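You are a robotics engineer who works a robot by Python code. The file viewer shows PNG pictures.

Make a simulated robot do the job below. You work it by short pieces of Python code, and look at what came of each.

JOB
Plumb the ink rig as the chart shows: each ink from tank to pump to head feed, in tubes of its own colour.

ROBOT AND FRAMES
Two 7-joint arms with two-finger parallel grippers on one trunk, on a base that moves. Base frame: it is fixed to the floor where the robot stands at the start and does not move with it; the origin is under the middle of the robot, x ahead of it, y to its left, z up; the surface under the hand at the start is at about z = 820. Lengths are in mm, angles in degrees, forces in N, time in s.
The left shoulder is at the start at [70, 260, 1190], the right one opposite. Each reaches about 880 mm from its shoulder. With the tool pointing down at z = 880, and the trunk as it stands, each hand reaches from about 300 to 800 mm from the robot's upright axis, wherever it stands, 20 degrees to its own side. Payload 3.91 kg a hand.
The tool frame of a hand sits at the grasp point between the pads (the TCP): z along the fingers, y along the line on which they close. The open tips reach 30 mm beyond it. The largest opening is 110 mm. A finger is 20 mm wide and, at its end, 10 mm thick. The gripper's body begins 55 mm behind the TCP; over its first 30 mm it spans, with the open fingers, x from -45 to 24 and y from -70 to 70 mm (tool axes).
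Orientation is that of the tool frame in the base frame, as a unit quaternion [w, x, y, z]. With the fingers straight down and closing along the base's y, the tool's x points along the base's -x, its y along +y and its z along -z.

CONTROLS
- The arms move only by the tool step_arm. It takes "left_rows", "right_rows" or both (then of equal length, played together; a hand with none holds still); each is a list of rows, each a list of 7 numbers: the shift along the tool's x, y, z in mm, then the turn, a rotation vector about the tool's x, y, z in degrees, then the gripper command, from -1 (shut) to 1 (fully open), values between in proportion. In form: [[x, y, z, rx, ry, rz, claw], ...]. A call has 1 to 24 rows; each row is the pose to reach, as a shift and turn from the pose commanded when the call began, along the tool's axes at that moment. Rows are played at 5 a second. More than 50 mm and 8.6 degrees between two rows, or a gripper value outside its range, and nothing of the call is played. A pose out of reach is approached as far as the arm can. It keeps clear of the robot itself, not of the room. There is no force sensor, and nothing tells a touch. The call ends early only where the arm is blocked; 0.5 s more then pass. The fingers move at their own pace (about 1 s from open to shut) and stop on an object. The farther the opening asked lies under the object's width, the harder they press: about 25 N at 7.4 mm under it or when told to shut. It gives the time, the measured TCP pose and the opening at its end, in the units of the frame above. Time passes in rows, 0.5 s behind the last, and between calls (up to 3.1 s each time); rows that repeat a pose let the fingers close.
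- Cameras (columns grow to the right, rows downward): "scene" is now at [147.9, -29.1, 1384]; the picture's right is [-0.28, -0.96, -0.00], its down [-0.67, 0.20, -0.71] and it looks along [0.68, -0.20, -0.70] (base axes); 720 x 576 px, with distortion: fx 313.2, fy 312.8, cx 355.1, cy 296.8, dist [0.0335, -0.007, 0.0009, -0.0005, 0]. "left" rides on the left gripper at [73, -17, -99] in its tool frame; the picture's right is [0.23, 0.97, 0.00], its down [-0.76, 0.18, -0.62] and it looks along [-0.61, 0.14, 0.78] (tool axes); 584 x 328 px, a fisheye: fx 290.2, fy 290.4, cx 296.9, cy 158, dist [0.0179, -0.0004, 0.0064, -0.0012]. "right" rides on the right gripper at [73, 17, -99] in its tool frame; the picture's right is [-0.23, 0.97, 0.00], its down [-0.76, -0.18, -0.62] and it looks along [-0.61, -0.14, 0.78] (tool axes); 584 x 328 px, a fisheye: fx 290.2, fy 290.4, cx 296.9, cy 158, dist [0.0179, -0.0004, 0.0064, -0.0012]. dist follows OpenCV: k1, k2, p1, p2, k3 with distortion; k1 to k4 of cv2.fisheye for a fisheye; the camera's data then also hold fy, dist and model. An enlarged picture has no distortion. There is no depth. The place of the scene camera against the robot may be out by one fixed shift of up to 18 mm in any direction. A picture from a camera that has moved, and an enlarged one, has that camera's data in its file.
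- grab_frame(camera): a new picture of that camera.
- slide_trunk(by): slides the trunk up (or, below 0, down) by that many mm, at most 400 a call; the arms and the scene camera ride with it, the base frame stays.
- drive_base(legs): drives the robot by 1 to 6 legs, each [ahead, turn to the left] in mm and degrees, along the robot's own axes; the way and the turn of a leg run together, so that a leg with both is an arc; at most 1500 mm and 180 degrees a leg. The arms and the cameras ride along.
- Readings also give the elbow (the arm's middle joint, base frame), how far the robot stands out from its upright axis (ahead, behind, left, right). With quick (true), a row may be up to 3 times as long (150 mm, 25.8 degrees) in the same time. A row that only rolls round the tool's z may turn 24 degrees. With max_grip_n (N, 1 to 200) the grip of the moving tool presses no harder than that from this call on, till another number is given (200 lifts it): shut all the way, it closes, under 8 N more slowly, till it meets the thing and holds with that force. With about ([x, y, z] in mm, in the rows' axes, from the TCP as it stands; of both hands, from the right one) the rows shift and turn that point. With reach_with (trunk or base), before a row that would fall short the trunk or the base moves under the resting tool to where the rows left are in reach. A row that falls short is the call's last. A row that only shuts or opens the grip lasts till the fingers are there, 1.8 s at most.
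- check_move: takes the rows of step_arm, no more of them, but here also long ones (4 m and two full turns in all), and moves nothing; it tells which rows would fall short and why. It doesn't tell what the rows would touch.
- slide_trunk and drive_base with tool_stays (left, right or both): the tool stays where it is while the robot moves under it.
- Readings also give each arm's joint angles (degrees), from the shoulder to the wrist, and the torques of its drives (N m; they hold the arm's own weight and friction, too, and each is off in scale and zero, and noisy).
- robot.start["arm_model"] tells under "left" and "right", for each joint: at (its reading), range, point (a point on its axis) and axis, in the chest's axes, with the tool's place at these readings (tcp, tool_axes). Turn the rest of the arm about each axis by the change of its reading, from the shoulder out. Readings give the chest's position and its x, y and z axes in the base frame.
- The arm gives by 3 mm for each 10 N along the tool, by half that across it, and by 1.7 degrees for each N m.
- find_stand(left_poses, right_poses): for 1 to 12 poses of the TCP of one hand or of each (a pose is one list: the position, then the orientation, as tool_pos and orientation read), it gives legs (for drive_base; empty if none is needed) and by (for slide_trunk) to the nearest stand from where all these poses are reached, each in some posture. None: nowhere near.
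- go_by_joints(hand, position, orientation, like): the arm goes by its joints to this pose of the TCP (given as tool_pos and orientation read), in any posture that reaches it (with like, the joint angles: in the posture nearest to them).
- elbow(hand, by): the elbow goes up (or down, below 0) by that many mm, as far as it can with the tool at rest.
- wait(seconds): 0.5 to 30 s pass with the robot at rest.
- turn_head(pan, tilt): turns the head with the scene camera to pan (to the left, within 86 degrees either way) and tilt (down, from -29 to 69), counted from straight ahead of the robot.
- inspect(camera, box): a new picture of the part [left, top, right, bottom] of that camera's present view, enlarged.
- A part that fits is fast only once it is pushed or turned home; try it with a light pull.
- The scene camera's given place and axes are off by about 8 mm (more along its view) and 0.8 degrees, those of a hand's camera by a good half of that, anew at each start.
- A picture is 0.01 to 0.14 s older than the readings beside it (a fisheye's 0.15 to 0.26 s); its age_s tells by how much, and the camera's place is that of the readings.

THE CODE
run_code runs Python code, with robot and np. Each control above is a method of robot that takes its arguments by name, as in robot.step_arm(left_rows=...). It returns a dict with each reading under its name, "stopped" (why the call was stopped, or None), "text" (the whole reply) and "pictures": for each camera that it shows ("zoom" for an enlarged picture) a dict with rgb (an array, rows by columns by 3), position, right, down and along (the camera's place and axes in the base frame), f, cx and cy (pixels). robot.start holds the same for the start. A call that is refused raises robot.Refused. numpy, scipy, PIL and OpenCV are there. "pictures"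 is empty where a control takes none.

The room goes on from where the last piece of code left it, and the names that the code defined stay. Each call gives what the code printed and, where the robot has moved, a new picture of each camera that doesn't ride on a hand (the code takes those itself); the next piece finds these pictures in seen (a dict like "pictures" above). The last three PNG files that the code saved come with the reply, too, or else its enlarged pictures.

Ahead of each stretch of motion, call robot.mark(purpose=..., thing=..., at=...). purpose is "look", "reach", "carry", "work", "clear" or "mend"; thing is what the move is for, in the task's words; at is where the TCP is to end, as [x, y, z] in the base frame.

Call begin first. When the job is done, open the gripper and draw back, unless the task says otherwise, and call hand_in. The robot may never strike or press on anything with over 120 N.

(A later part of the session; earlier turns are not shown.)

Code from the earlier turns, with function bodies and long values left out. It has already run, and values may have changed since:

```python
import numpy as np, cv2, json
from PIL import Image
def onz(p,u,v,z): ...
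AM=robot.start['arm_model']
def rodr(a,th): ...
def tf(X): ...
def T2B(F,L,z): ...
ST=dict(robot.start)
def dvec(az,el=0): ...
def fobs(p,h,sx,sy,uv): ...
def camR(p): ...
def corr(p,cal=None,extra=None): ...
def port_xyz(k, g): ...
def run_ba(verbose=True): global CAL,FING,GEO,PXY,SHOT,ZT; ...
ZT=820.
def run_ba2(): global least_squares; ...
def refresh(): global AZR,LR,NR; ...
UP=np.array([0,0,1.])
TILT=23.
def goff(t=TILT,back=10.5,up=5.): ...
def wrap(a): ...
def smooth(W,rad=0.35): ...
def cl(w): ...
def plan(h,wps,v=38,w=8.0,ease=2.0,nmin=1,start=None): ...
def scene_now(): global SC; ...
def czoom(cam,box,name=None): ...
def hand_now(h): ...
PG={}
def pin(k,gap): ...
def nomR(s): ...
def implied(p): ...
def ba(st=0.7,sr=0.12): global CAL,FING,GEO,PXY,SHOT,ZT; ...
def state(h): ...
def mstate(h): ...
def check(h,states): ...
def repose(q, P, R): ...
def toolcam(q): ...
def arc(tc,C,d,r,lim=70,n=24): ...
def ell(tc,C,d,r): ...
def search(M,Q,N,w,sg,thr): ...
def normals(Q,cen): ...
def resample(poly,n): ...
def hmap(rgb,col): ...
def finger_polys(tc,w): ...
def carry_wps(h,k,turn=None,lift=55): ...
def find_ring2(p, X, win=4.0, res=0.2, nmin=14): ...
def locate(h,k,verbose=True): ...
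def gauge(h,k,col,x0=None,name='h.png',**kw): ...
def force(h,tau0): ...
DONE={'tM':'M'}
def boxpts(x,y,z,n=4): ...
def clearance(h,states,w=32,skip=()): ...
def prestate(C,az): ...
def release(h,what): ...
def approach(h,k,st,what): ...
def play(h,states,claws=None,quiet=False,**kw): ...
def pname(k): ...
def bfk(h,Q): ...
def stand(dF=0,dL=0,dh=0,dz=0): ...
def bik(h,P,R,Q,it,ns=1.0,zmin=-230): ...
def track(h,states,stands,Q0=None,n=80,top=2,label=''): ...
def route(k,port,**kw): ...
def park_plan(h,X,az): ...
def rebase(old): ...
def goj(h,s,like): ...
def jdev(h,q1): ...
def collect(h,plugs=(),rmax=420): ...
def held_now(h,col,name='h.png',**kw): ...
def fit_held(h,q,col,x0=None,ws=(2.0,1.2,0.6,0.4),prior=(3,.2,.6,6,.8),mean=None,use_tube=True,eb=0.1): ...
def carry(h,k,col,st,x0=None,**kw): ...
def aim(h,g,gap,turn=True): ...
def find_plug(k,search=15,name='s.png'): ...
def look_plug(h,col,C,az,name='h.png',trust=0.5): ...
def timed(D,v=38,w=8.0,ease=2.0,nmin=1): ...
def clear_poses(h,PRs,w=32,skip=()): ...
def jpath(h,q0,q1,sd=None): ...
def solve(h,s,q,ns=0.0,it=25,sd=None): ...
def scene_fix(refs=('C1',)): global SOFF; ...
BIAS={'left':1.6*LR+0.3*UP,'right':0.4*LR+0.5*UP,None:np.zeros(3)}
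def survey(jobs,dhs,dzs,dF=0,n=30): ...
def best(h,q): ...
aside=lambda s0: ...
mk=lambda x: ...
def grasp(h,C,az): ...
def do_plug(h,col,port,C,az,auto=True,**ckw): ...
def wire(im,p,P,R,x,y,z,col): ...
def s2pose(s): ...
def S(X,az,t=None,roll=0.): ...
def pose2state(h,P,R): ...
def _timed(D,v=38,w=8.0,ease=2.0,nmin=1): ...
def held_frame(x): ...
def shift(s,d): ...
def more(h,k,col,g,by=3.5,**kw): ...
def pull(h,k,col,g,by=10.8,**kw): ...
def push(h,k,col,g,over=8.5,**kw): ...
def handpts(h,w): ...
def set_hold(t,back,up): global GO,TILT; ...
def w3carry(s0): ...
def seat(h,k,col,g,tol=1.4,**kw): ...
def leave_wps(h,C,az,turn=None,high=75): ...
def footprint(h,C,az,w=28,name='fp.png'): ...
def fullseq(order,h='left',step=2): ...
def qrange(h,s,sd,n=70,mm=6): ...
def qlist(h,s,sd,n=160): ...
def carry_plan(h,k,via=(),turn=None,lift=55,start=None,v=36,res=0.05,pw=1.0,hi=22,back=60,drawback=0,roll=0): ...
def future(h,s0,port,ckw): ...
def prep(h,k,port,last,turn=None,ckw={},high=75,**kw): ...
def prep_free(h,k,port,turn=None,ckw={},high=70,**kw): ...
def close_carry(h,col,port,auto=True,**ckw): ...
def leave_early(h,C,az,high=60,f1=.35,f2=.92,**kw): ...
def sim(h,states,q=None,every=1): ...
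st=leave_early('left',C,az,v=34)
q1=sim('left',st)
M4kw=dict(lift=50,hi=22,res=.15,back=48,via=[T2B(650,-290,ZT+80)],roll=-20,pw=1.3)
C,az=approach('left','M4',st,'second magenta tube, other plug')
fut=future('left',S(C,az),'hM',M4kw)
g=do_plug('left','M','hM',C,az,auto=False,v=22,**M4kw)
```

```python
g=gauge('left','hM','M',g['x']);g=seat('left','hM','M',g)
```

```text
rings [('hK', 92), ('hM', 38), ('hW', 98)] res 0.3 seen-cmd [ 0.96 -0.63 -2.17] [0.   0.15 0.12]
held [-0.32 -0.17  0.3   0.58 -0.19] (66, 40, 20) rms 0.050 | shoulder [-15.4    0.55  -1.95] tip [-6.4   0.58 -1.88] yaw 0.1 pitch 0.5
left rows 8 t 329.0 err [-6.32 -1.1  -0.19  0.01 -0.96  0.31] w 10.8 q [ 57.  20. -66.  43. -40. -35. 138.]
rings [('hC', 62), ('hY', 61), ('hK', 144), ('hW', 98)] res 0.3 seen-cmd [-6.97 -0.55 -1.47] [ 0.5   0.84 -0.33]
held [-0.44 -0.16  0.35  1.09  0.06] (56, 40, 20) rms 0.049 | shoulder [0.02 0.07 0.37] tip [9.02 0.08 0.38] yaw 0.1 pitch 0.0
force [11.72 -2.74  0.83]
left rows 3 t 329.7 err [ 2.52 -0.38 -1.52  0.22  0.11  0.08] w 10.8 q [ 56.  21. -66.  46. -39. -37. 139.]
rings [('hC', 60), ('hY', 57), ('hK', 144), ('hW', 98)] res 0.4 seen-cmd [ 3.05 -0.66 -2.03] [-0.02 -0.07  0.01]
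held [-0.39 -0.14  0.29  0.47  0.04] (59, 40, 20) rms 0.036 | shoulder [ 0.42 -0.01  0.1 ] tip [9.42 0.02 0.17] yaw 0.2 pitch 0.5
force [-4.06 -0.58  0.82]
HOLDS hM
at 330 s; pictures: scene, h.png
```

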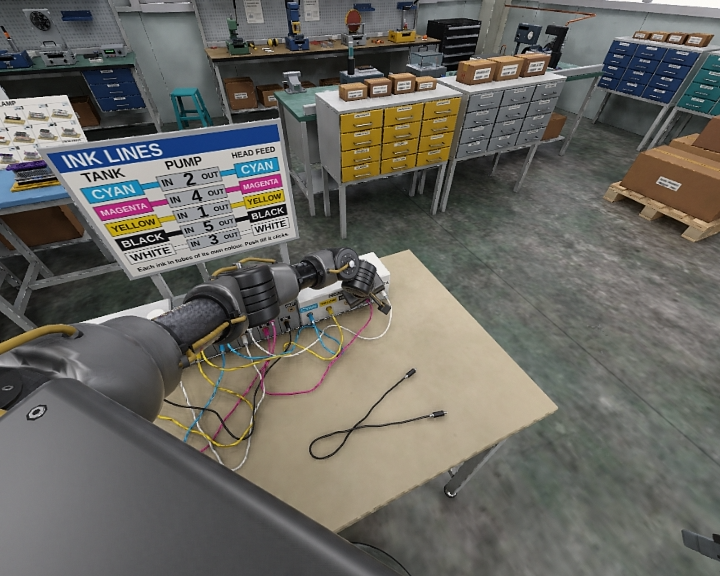

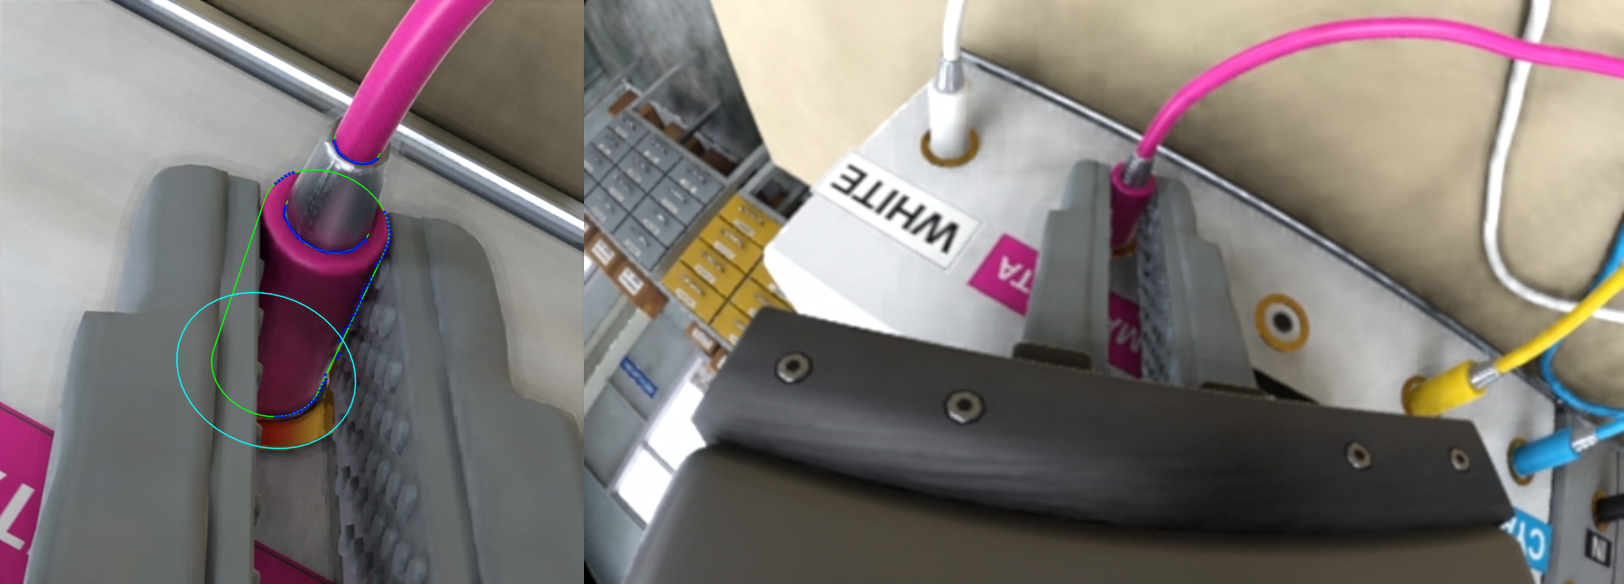

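```python
Sn=scene_now()
PG['K4']=(onz(Sn,410,374,ZT+6),AZR-68);find_plug('K4');find_plug('K4');Image.open('s.png').save('z.png');find_plug('K3')
def leave_early(h,C,az,high=60,f1=.35,f2=.92,**kw):
    s0=state(h);az1=s0[3]+wrap(az-s0[3]);up=rodr(dvec(s0[3]),np.radians(s0[5]))@UP;p2=s0[:3]+48*up-62*NR;p4=C+high*UP-18*dvec(az1)
    return plan(h,[S(s0[:3]+28*up-10*NR,s0[3],s0[4],s0[5]),S(p2,s0[3]+f1*(az1-s0[3]),TILT,s0[5]*.7),S((p2+p4)/2+4*UP,s0[3]+f2*(az1-s0[3]),TILT,s0[5]*.2),S(p4,az1),prestate(C,az1)],**kw)
C,az=PG['K3'];st=leave_early('left',C,az,f1=.18,f2=.7,v=38);print(len(st),clearance('left',st,skip=['hM']),check('left',list(st)+[S(C+10*UP,st[-1][3]),S(C,st[-1][3])]));q1=sim('left',st)
for roll in (-12,-20,-28):
  for pw in (1.3,2.0):
    K3kw=dict(lift=60,hi=18,res=.15,back=45,via=[T2B(600,-270,ZT+115)],roll=roll,pw=pw)
    fut=future('left',S(C,st[-1][3]),'O5',K3kw);rows_=list(st[2::3])+fut[:1]+fut[1:-1:1]+fut[-1:]
    print(roll,pw,len(rows_),check('left',rows_));sim('left',fut,q1);print(clearance('left',fut[:-1]+[S(pin('O5',0),AZR,TILT,roll)],28))
```

```text
K4 scene [ 540.93 -370.65  824.77] az -75.6 moved 9.8 rms 0.07 n 83
K4 scene [ 540.97 -370.72  824.77] az -75.6 moved 0.1 rms 0.07 n 83
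K3 scene [ 418.53 -371.65  824.77] az -102.7 moved 0.2 rms 0.01 n 79
18 {'fing-rig': (10.5, 0), 'fing-table': (25.0, 17), 'fing-plug': (34.0, 0), 'body-rig': (26.0, 0), 'body-table': (96.4, 17), 'body-plug': (66.8, 0)} every row is in reach
min margins [112.  38.  60.  48.  24.  72.  28.] at [10 17 17  0 12  1  1] end [ 55.  15. -87.  87. -52. -37.  89.]
-12 1.3 27 every row is in reach
min margins [113.  37.  59.  36.  18.  70.   4.] at [ 4  0  0 12  9 19 19] end [ 51.  54. -67.  91. -60. -42. 162.]
{'fing-rig': (5.1, 20), 'fing-table': (1.0, 0), 'fing-plug': (21.9, 19), 'body-rig': (6.1, 20), 'body-table': (72.4, 0), 'body-plug': (56.5, 20)}
-12 2.0 28 every row is in reach
min margins [112.  37.  59.  37.  21.  71.   4.] at [ 7  0  0 13  8 20 20] end [ 51.  54. -68.  91. -60. -42. 163.]
{'fing-rig': (5.1, 21), 'fing-table': (1.0, 0), 'fing-plug': (21.9, 20), 'body-rig': (6.1, 21), 'body-table': (72.4, 0), 'body-plug': (56.5, 21)}
-20 1.3 27 every row is in reach
min margins [109.  37.  59.  36.  20.  72.  12.] at [16  0  0 13  7 19 19] end [ 44.  58. -64.  95. -47. -40. 157.]
{'fing-rig': (5.1, 20), 'fing-table': (1.0, 0), 'fing-plug': (18.4, 19), 'body-rig': (6.1, 20), 'body-table': (72.4, 0), 'body-plug': (49.1, 20)}
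-20 2.0 28 every row is in reach
min margins [110.  37.  59.  36.  22.  72.  11.] at [17  0  0 14  7 20 20] end [ 45.  58. -65.  95. -47. -39. 157.]
{'fing-rig': (5.1, 21), 'fing-table': (1.0, 0), 'fing-plug': (18.4, 20), 'body-rig': (6.1, 21), 'body-table': (72.4, 0), 'body-plug': (49.1, 21)}
-28 1.3 27 every row is in reach
min margins [102.  37.  59.  36.  22.  75.  19.] at [16  0  0 13  6 19 19] end [ 37.  61. -61.  97. -34. -36. 151.]
{'fing-rig': (5.1, 20), 'fing-table': (1.0, 0), 'fing-plug': (14.9, 19), 'body-rig': (6.1, 20), 'body-table': (72.4, 0), 'body-plug': (42.4, 20)}
-28 2.0 28 every row is in reach
min margins [103.  37.  59.  36.  22.  76.  19.] at [17  0  0 15  6 20 20] end [ 38.  61. -62.  97. -33. -36. 151.]
{'fing-rig': (5.1, 21), 'fing-table': (1.0, 0), 'fing-plug': (14.9, 20), 'body-rig': (6.1, 21), 'body-table': (72.4, 0), 'body-plug': (42.4, 21)}
at 330 s; pictures: scene, z.png, s.png
```

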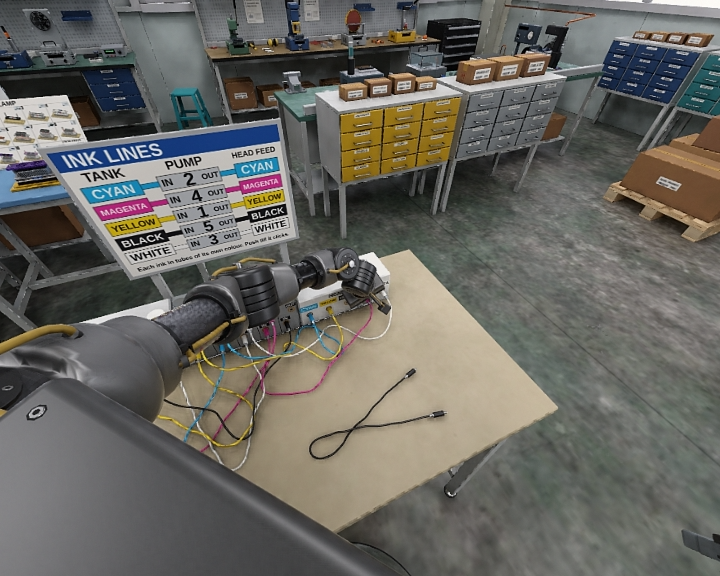

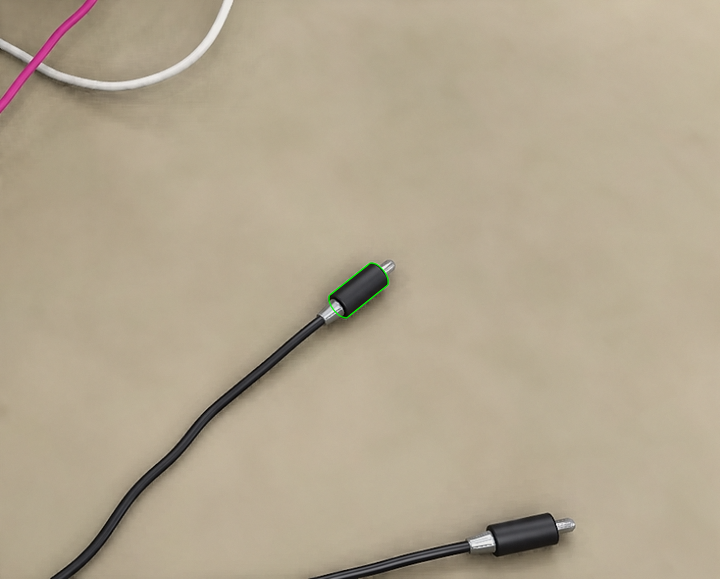

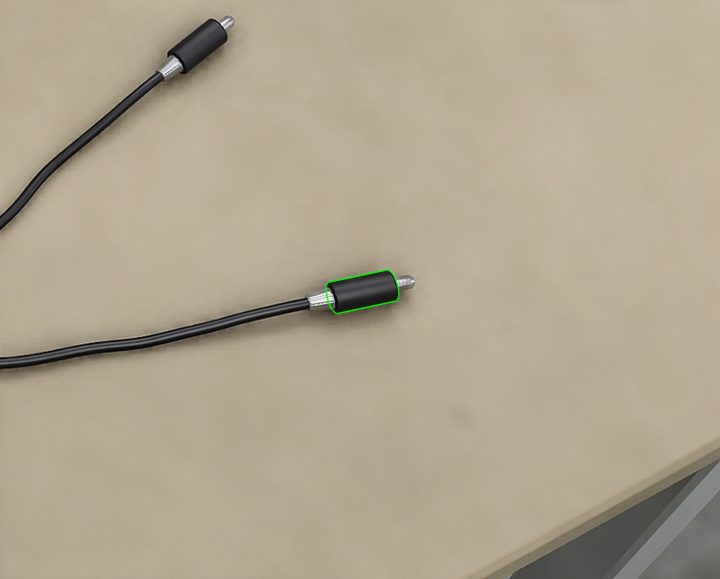

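```python
K3kw=dict(lift=60,hi=18,res=.15,back=45,via=[T2B(600,-270,ZT+115)],roll=-24,pw=1.3)
release('left','magenta plug in the magenta head feed'); C,az=approach('left','K3',st,'second black tube, first plug'); print(tf(C),wrap(az-AZR))
fut=future('left',S(C,az),'O5',K3kw);print(check('left',[S(C+10*UP,az)]+fut),clearance('left',fut[:-1],11))
```

```text
left rows 18 t 334.9 err [-0.44 -0.56  0.65  0.16  0.18 -0.05] w 27.9 q [ 56.  15. -89.  87. -51. -35.  90.]
hand cam: along 0.49 side -1.63 daz -0.3 rms 0.10 n 85 best-cmd [-0.29 -0.39  0.23]
[ 417.01 -371.06  824.54] -102.91011682553946
every row is in reach {'fing-rig': (21.1, 19), 'fing-table': (0.8, 0), 'fing-plug': (25.1, 19), 'body-rig': (22.1, 19), 'body-table': (72.1, 0), 'body-plug': (52.2, 19)}
at 335 s; pictures: scene, h.png
```

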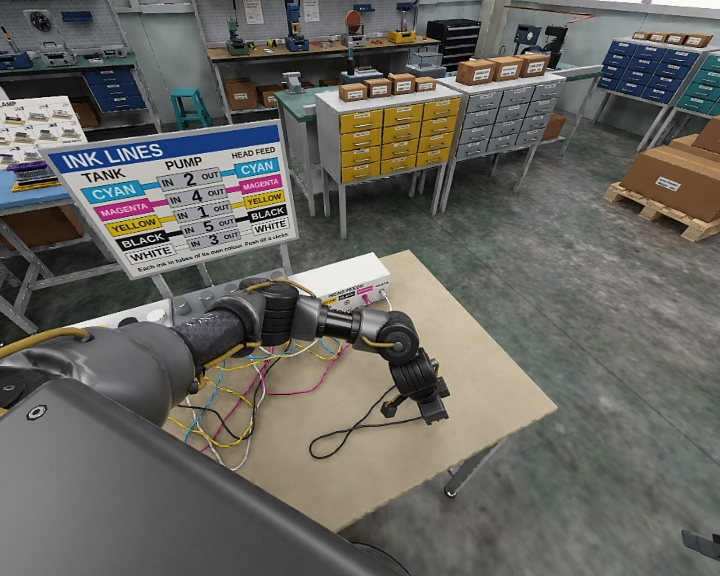

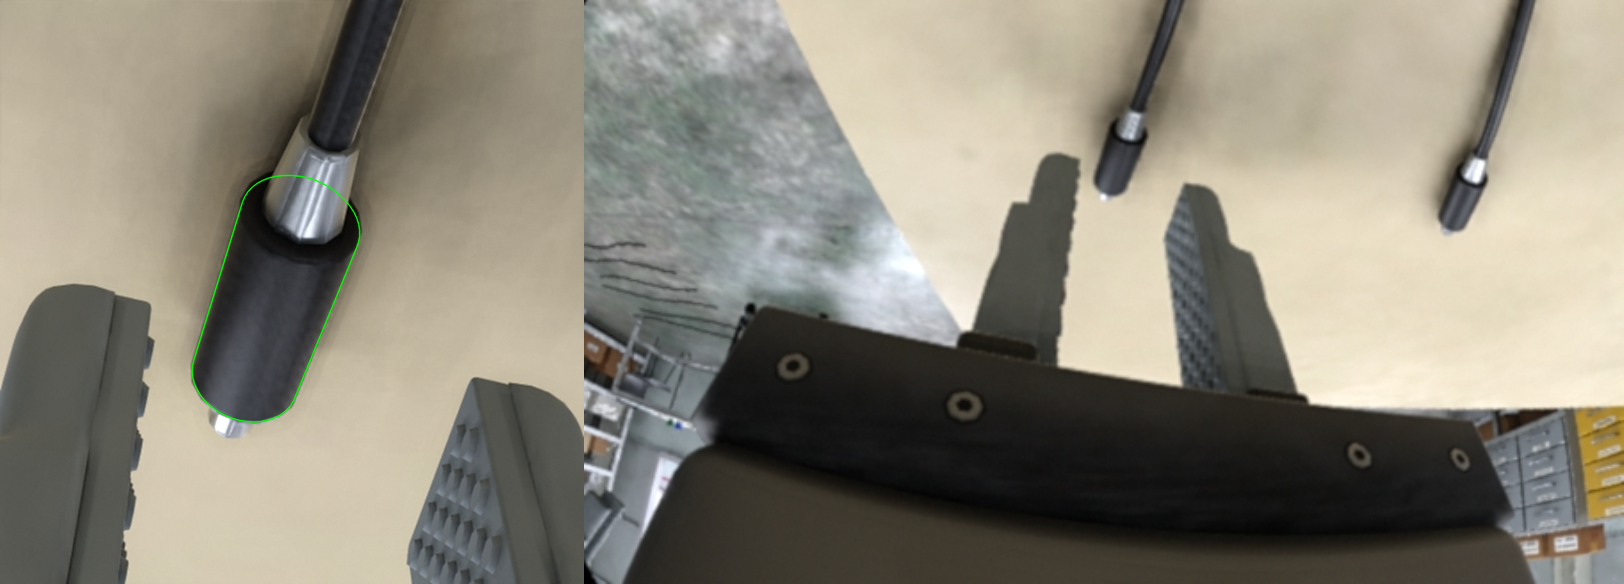

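```python
g=do_plug('left','K','O5',C-0.7*dvec(az),az,auto=False,v=34,**K3kw)
```

```text
left rows 6 t 336.6 err [-0.37  0.39  1.56  0.27  0.11 -0.14] w 10.9 q [ 54.  14. -90.  82. -47. -34.  86.]
held [ 0.01 -0.05  0.51  0.33  0.25] (65, 39, 20) rms 0.039
19 {'fing-rig': (21.1, 18), 'fing-table': (9.1, 0), 'fing-plug': (25.1, 18), 'body-rig': (22.1, 18), 'body-table': (80.5, 0), 'body-plug': (52.2, 18)}
left rows 19 t 340.7 err [-1.34 -0.07 -0.41 -0.13 -0.09 -0.05] w 10.7 q [ 42.  60. -66. 100. -40. -41. 157.]
rings [('I3', 100), ('I4', 60), ('O4', 38), ('I5', 56), ('O5', 44), ('hC', 60), ('hY', 103)] res 0.6 seen-cmd [-1.1  -1.59 -1.05] [ 0.03  0.11 -0.14]
held [ 0.01 -0.06  0.51  0.16  0.07] (58, 36, 13) rms 0.057 | shoulder [-17.16  -0.27  -0.78] tip [-8.16 -0.27 -0.78] yaw -0.0 pitch 0.0
at 341 s; pictures: scene, a.png, h.png
```

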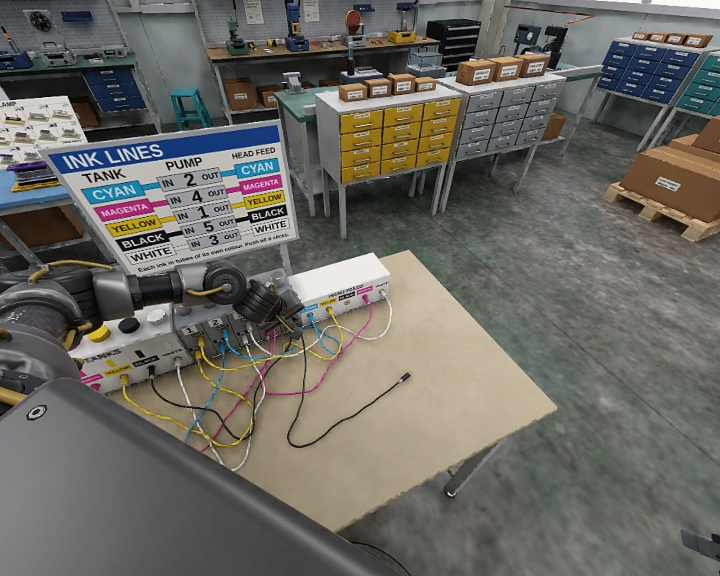

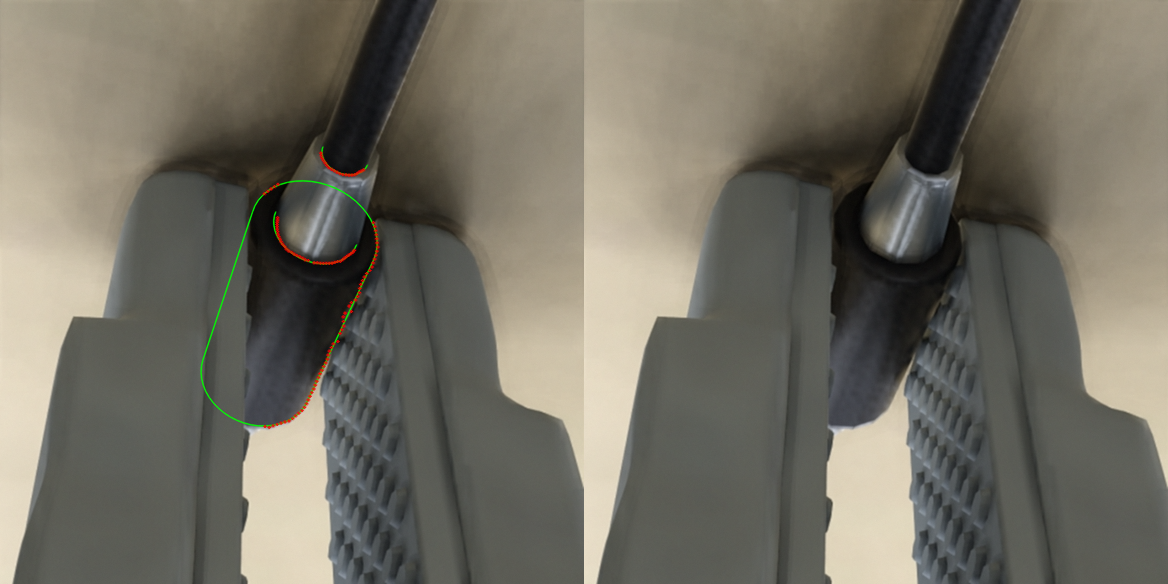

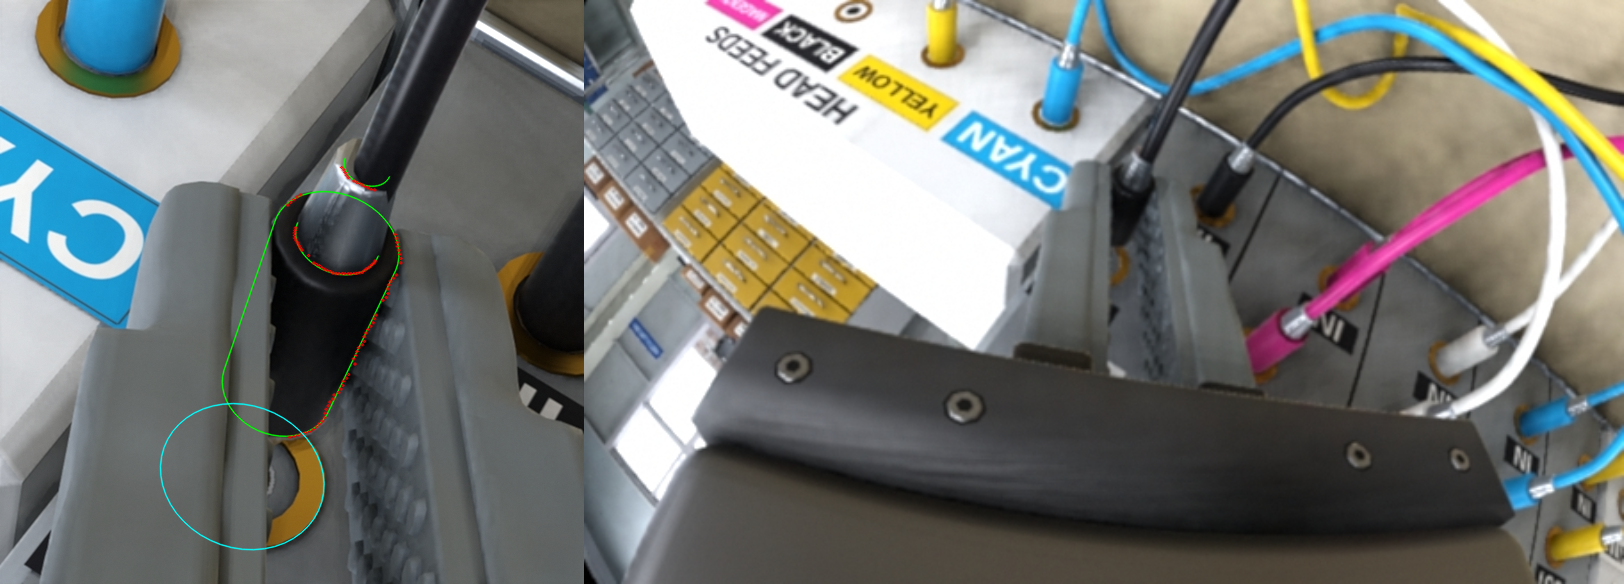

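```python
g=seat('left','O5','K',g)
Sn=scene_now();PG['K4']=(onz(Sn,405,377,ZT+6),AZR-72);find_plug('K4');find_plug('K4')
```

```text
left rows 7 t 342.3 err [-9.58 -0.54 -0.93 -0.44 -1.03  0.22] w 10.9 q [ 43.  60. -65.  96. -40. -36. 155.]
rings [('O2', 62), ('I3', 100), ('O3', 32), ('I4', 58), ('O4', 62), ('I5', 82), ('hC', 60)] res 0.5 seen-cmd [-7.9 -1.4 -1.1] [ 0.4   0.85 -0.82]
held [-0.09 -0.06  0.47  0.85  0.15] (51, 38, 20) rms 0.048 | shoulder [ 1.12 -0.02 -0.34] tip [10.12 -0.07 -0.37] yaw -0.3 pitch -0.2
force [13.83  1.65  2.22]
left rows 3 t 343.1 err [ 1.62 -0.7  -1.14 -0.06  0.04 -0.16] w 10.9 q [ 42.  60. -65.  97. -39. -38. 155.]
rings [('O2', 56), ('I3', 98), ('O3', 30), ('I4', 60), ('O4', 64), ('I5', 86), ('hC', 58)] res 0.8 seen-cmd [ 2.59 -1.62 -1.48] [-0.04  0.1  -0.27]
held [ 0.04 -0.08  0.45  0.91  0.1 ] (53, 40, 20) rms 0.048 | shoulder [ 1.1  -0.08 -0.3 ] tip [10.1  -0.05 -0.19] yaw 0.2 pitch 0.7
force [-5.84  4.21  4.4 ]
HOLDS O5
K4 scene [ 536.38 -352.15  824.77] az -75.2 moved 7.9 rms 0.08 n 83
K4 scene [ 536.36 -352.09  824.77] az -75.3 moved 0.1 rms 0.08 n 82
at 343 s; pictures: scene, h.png, s.png
```

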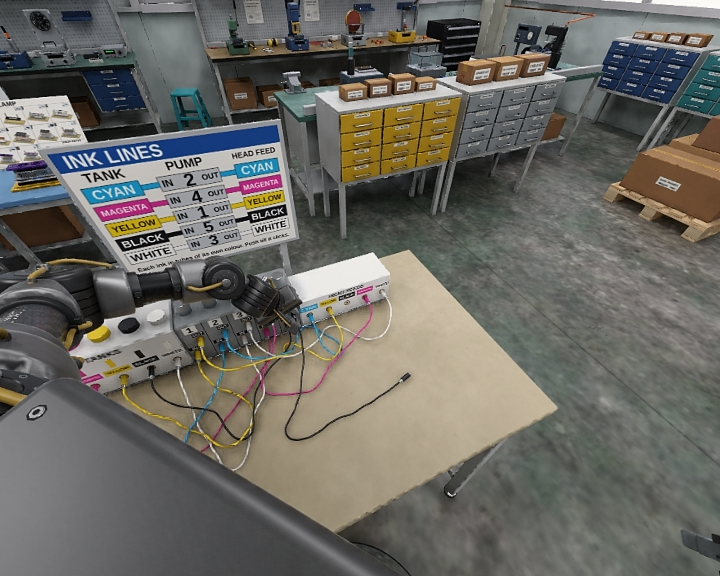

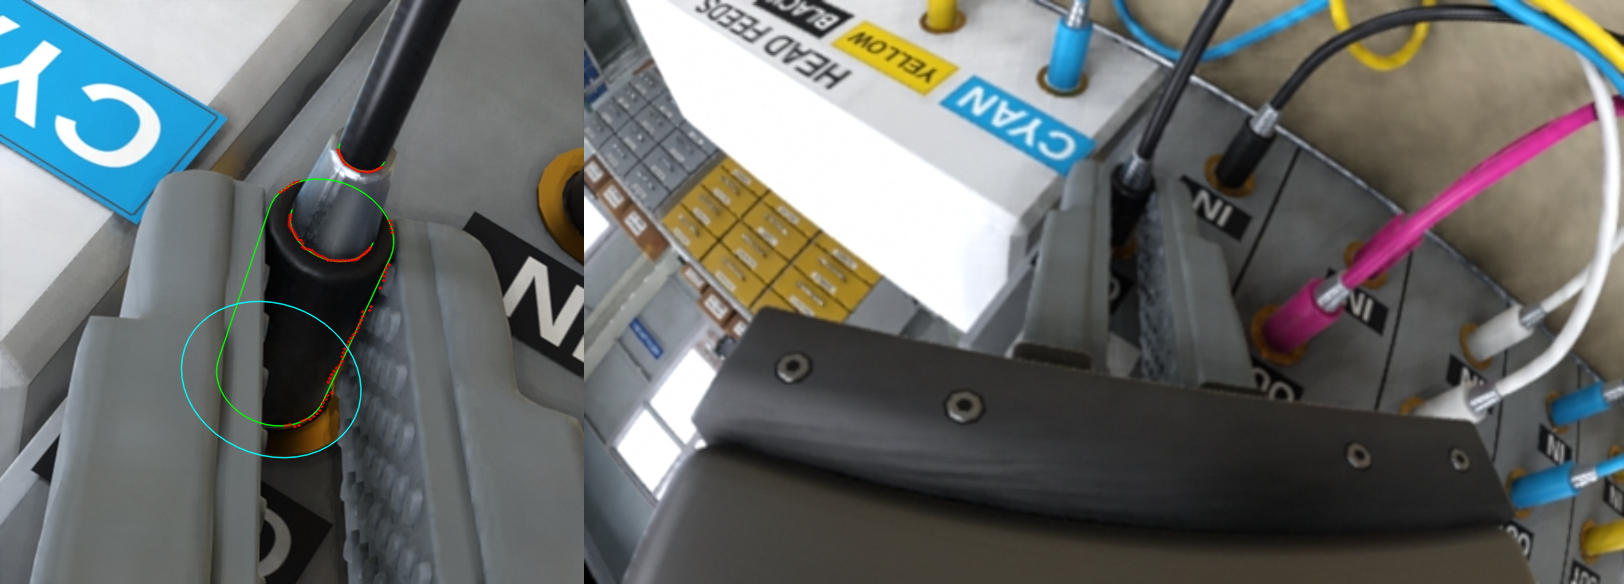

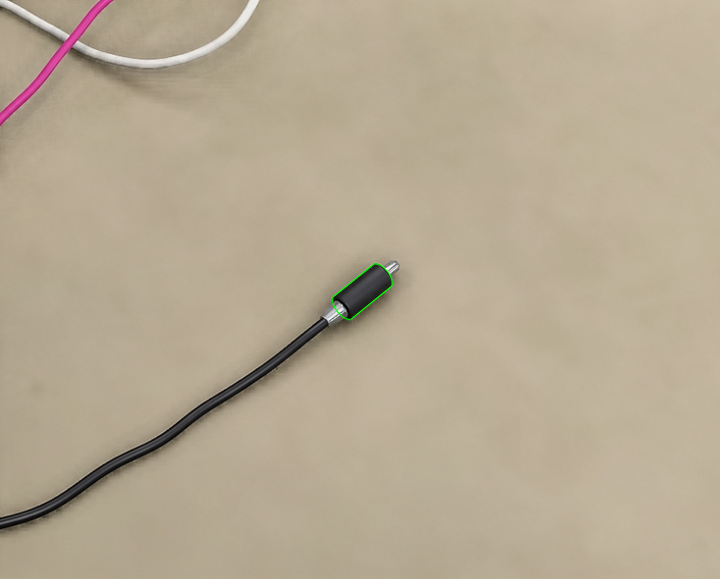

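```python
C,az=PG['K4'];st=leave_early('left',C,az,f1=.22,f2=.75,v=36);print(len(st),clearance('left',st,skip=['O5']),check('left',list(st)+[S(C+10*UP,st[-1][3]),S(C,st[-1][3])]));q1=sim('left',st)
for roll in (0,-10,-16):
    K4kw=dict(lift=55,hi=22,res=.12,back=50,via=[T2B(640,-330,ZT+85)],roll=roll,pw=1.1)
    fut=future('left',S(C,st[-1][3]),'hK',K4kw);rows_=list(st[2::3])+fut[:1]+fut[1:-1:1]+fut[-1:]
    print(roll,len(rows_),check('left',rows_));sim('left',fut,q1);print(clearance('left',fut[:-1]+[S(pin('hK',0),AZR,TILT,roll)],28))
```

```text
16 {'fing-rig': (9.6, 0), 'fing-table': (25.0, 15), 'fing-plug': (14.9, 0), 'body-rig': (10.6, 0), 'body-table': (96.4, 15), 'body-plug': (56.3, 0)} every row is in reach
min margins [108.  46.  66.  32.  19.  72.  12.] at [ 0 15 15  4  9 12  1] end [ 53.  23. -81.  86. -53. -42. 105.]
0 21 every row is in reach
min margins [108.  38.  64.  29.  12.  63.  21.] at [15 15  0 15  8 10 10] end [ 62.  15. -68.  31. -55. -43. 137.]
{'fing-rig': (5.1, 15), 'fing-table': (1.0, 0), 'fing-plug': (28.1, 15), 'body-rig': (27.0, 15), 'body-table': (72.4, 0), 'body-plug': (68.0, 15)}
-10 21 every row is in reach
min margins [113.  44.  64.  47.  18.  66.  22.] at [15  0  0 15  7 10 11] end [ 57.  24. -65.  49. -51. -43. 142.]
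{'fing-rig': (5.1, 15), 'fing-table': (1.0, 0), 'fing-plug': (22.9, 14), 'body-rig': (22.3, 15), 'body-table': (72.4, 0), 'body-plug': (58.4, 15)}
-16 21 every row is in reach
min margins [115.  44.  64.  54.  21.  68.  25.] at [ 3  0  0 15  6 11 11] end [ 53.  28. -63.  56. -45. -42. 142.]
{'fing-rig': (5.1, 15), 'fing-table': (1.0, 0), 'fing-plug': (20.0, 14), 'body-rig': (18.1, 15), 'body-table': (72.4, 0), 'body-plug': (52.7, 15)}
at 343 s; pictures: scene
```

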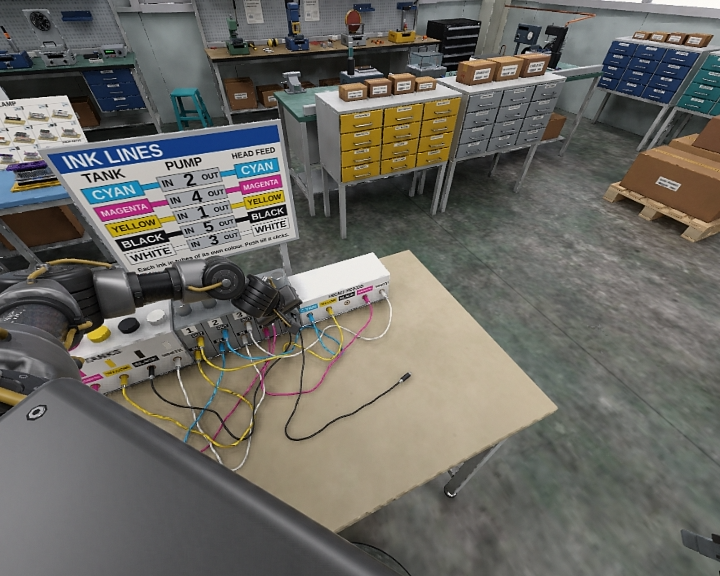

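```python
K4kw=dict(lift=55,hi=22,res=.12,back=50,via=[T2B(640,-330,ZT+85)],roll=-10,pw=1.1)
release('left','black plug in pump 5 OUT'); C,az=approach('left','K4',st,'second black tube, other plug'); print(tf(C),wrap(az-AZR))
fut=future('left',S(C,az),'hK',K4kw);print(check('left',[S(C+10*UP,az)]+fut),clearance('left',fut[:-1],11))
```

```text
left rows 16 t 347.7 err [-0.95 -0.15  0.57  0.01 -0.19 -0.2 ] w 27.8 q [ 54.  23. -82.  86. -53. -42. 106.]
hand cam: along 0.39 side 0.09 daz -0.3 rms 0.07 n 84 best-cmd [-0.63 -0.08 -0.23]
[ 537.05 -351.97  825.  ] -75.46355060306917
every row is in reach {'fing-rig': (21.1, 14), 'fing-table': (1.2, 0), 'fing-plug': (30.9, 14), 'body-rig': (30.7, 14), 'body-table': (72.6, 0), 'body-plug': (64.6, 14)}
at 348 s; pictures: scene, h.png
```

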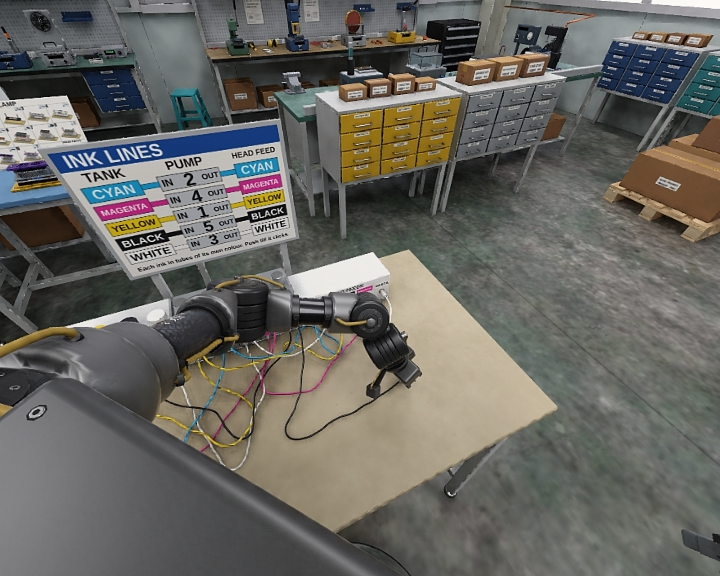

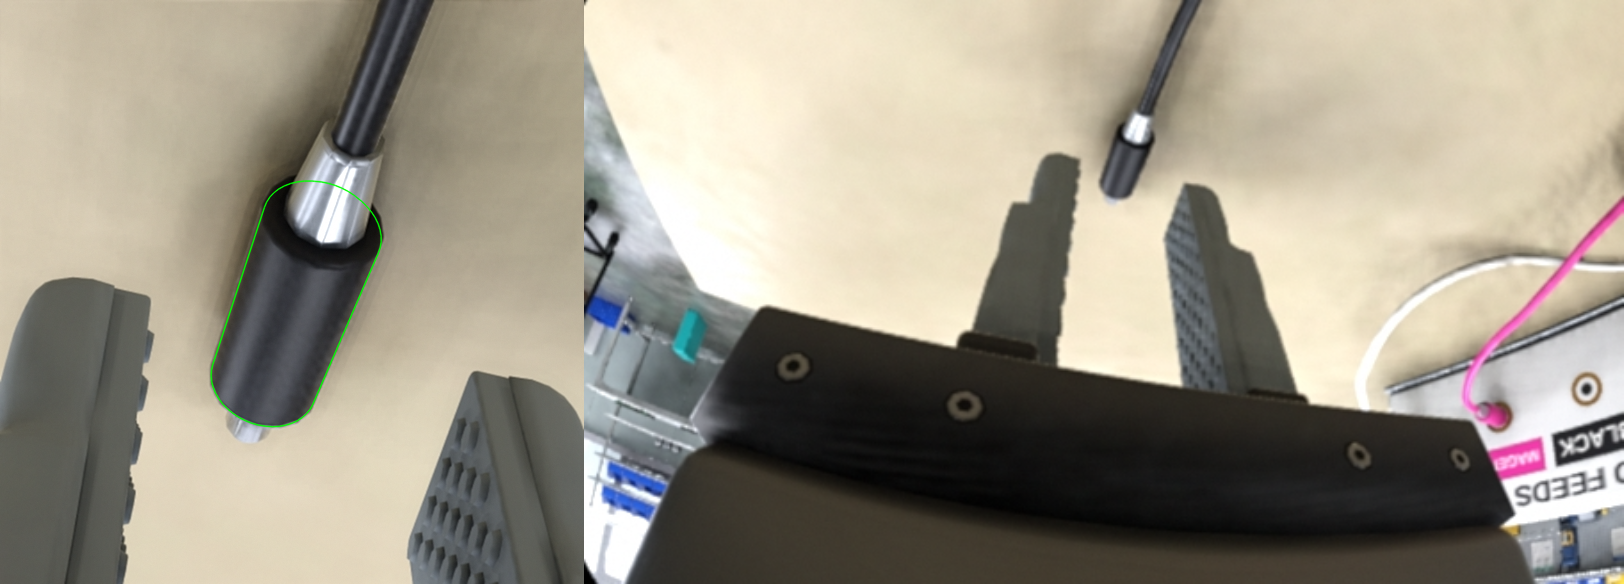

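```python
BIAS['left']=BIAS['left']+0.8*UP
g=do_plug('left','K','hK',C-0.7*dvec(az),az,v=32,**K4kw);print(len(DONE),DONE)
```

```text
left rows 6 t 349.5 err [-1.03 -0.2   0.33 -0.06 -0.21  0.03] w 10.8 q [ 52.  21. -83.  80. -48. -40. 101.]
held [-0.33 -0.02  0.52  1.04  0.15] (63, 32, 20) rms 0.045
15 {'fing-rig': (21.1, 14), 'fing-table': (8.7, 0), 'fing-plug': (31.3, 14), 'body-rig': (31.2, 14), 'body-table': (80.0, 0), 'body-plug': (65.4, 14)}
left rows 15 t 352.8 err [-1.88  1.48  0.1   0.06  0.23  0.  ] w 10.8 q [ 55.  26. -65.  56. -53. -47. 147.]
rings [('hC', 62), ('hY', 79), ('hK', 32), ('hM', 62), ('hW', 100)] res 0.5 seen-cmd [-1.6   0.72 -1.94] [-0.04 -0.07  0.08]
held [-0.45 -0.07  0.45  0.72  0.11] (51, 37, 20) rms 0.054 | shoulder [-18.01   2.01  -0.7 ] tip [-9.01  2.06 -0.58] yaw 0.3 pitch 0.8
left rows 8 t 354.6 err [-9.12  1.32 -0.96 -0.17 -0.91  0.46] w 10.9 q [ 57.  24. -65.  49. -52. -42. 142.]
rings [('O5', 58), ('hC', 60), ('hY', 103), ('hM', 62), ('hW', 98)] res 0.6 seen-cmd [-8.31  0.67 -1.55] [ 0.59  0.73 -0.32]
held [-0.33 -0.08  0.49 -0.01 -0.01] (51, 35, 20) rms 0.050 | shoulder [ 1.45 -0.2  -0.3 ] tip [10.45 -0.26 -0.44] yaw -0.3 pitch -0.9
force [12.75 -1.72  4.77]
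left rows 3 t 355.3 err [ 2.06  1.79 -0.39  0.13  0.28  0.35] w 10.9 q [ 56.  24. -65.  51. -52. -45. 144.]
rings [('O5', 50), ('hC', 60), ('hY', 104), ('hM', 60), ('hW', 98)] res 0.7 seen-cmd [ 2.74  0.6  -1.99] [ 0.14 -0.12  0.01]
held [-0.5  -0.04  0.55 -0.07  0.41] (52, 37, 20) rms 0.055 | shoulder [ 1.27 -0.03 -0.28] tip [10.27  0.03 -0.29] yaw 0.4 pitch -0.1
force [-4.22 -3.    0.34]
HOLDS hK
20 {'tM': 'M', 'I4': 'M', 'I3': 'W', 'tW': 'W', 'I1': 'Y', 'tY': 'Y', 'tC': 'C', 'I2': 'C', 'tK': 'K', 'I5': 'K', 'O4': 'M', 'hW': 'W', 'O3': 'W', 'O2': 'C', 'hC': 'C', 'O1': 'Y', 'hY': 'Y', 'hM': 'M', 'O5': 'K', 'hK': 'K'}
at 355 s; pictures: scene, a.png, b.png, h.png
```

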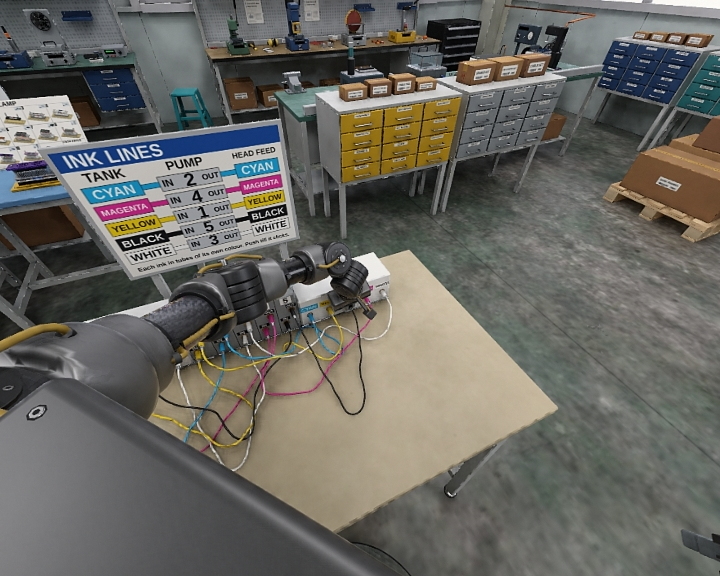

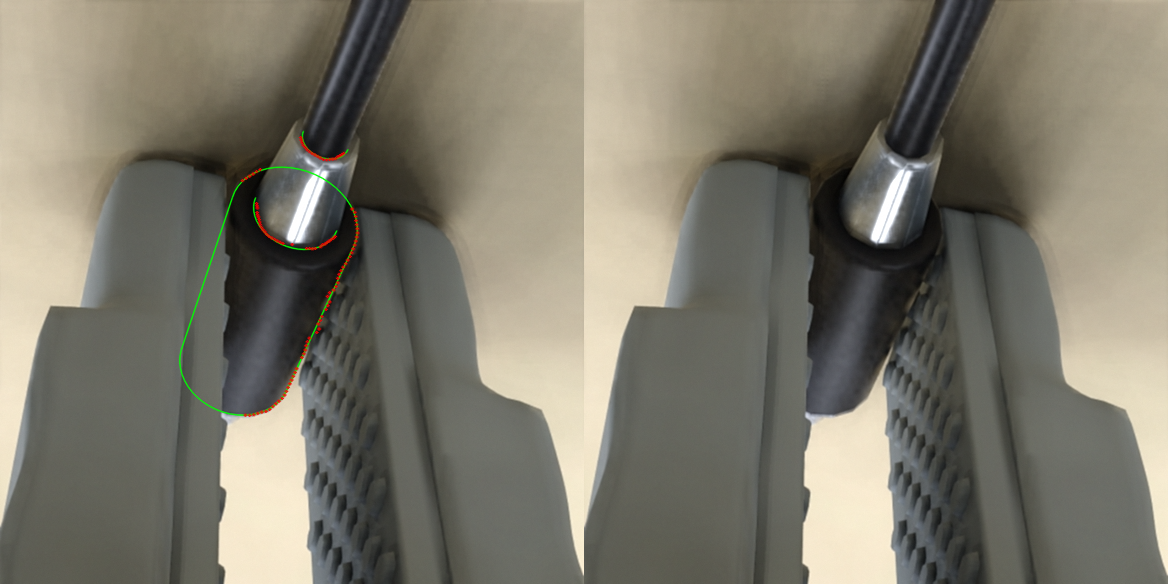

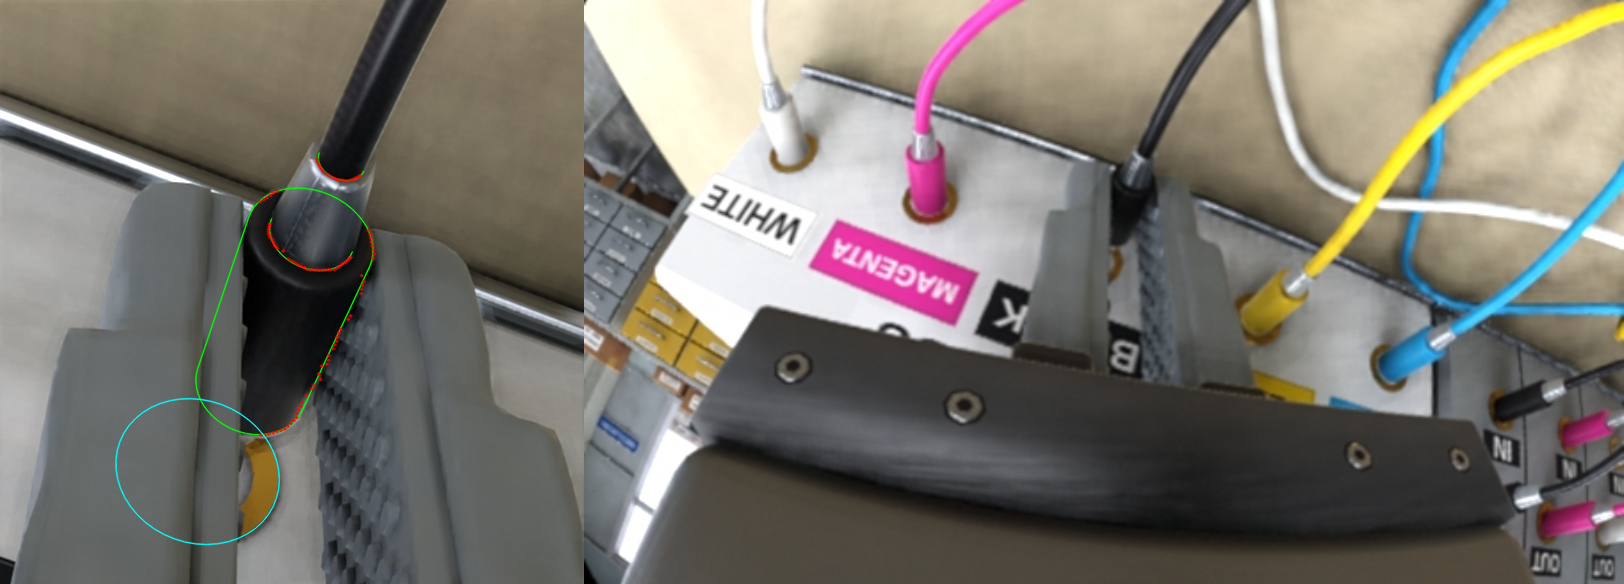

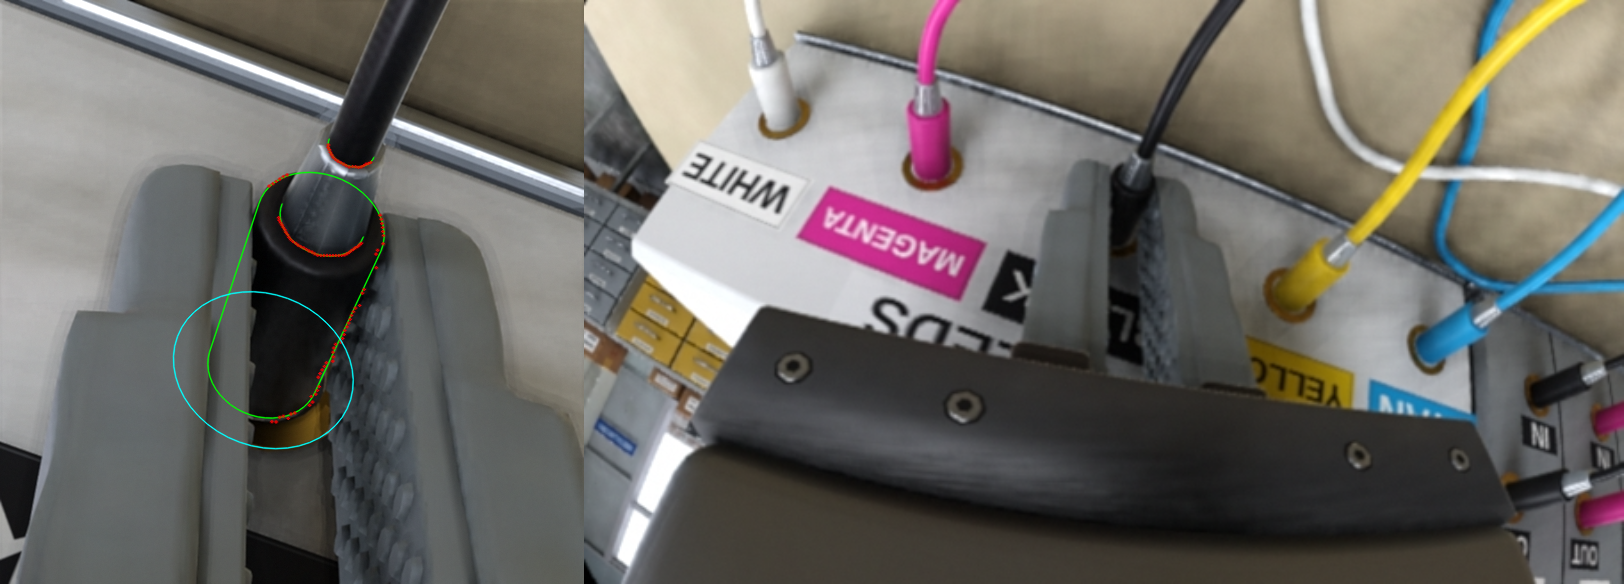

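```python
s0=state('left');up=rodr(dvec(s0[3]),np.radians(s0[5]))@UP
for Fe,Le,ze,aze in ((620,170,150,-10),(600,200,160,-15),(610,120,150,-15)):
    pk=plan('left',[S(s0[:3]+28*up-10*NR,s0[3],s0[4],s0[5]),S(s0[:3]+62*up-70*NR,s0[3]-10,TILT,s0[5]*.7),S(T2B(650,-100,ZT+150),AZR-32),S(T2B(Fe,Le,ZT+ze),AZR+aze)],v=42)
    print(len(pk),check('left',pk),clearance('left',pk[1:],skip=['hK']));sim('left',pk)
```

```text
17 left hand would fall short: row 13, 14, 15, 16, 17 (row 13: the arm would meet the robot's body; short by 5.0 mm and 0.0 degrees; another posture of the arm reaches the last pose; with reach_with the robot looks for a place from which the rows are in reach) {'fing-rig': (26.6, 0), 'fing-table': (70.0, 0), 'fing-plug': (33.4, 0), 'body-rig': (62.5, 0), 'body-table': (137.3, 0), 'body-plug': (99.0, 0)}
min margins [ 81.  48.  65.  -3. -20.  55. -20.] at [14  0 16 12  8 14  9] end [ 16.  98. -82. 144. -12. -60. 138.]
18 left hand would fall short: row 13, 14, 15, 16, 17, 18 (row 13: the arm would meet the robot's body; short by 35.0 mm and 2.0 degrees; the last pose is in reach with the trunk moved by 50.0 mm; with reach_with the robot looks for a place from which the rows are in reach) {'fing-rig': (26.3, 0), 'fing-table': (69.7, 0), 'fing-plug': (33.2, 0), 'body-rig': (62.1, 0), 'body-table': (137.0, 0), 'body-plug': (98.6, 0)}
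min margins [ 83.  45.  33.  -5. -20.  55. -20.] at [13 17 17 12  8 13  9] end [  30.  102. -114.  146.   24.  -54.  101.]
16 left hand would fall short: row 13, 14, 15, 16 (row 13: the arm would meet the robot's body; short by 25.0 mm and 2.0 degrees; the last pose is in reach with the trunk moved by 50.0 mm; with reach_with the robot looks for a place from which the rows are in reach) {'fing-rig': (26.3, 0), 'fing-table': (69.7, 0), 'fing-plug': (33.2, 0), 'body-rig': (62.1, 0), 'body-table': (137.0, 0), 'body-plug': (98.6, 0)}
min margins [108.  48.  63.  -6. -20.  53. -20.] at [14  0 15 13  8 15  9] end [ 42.  80. -84. 149. -79. -62. 192.]
at 355 s; pictures: scene
```

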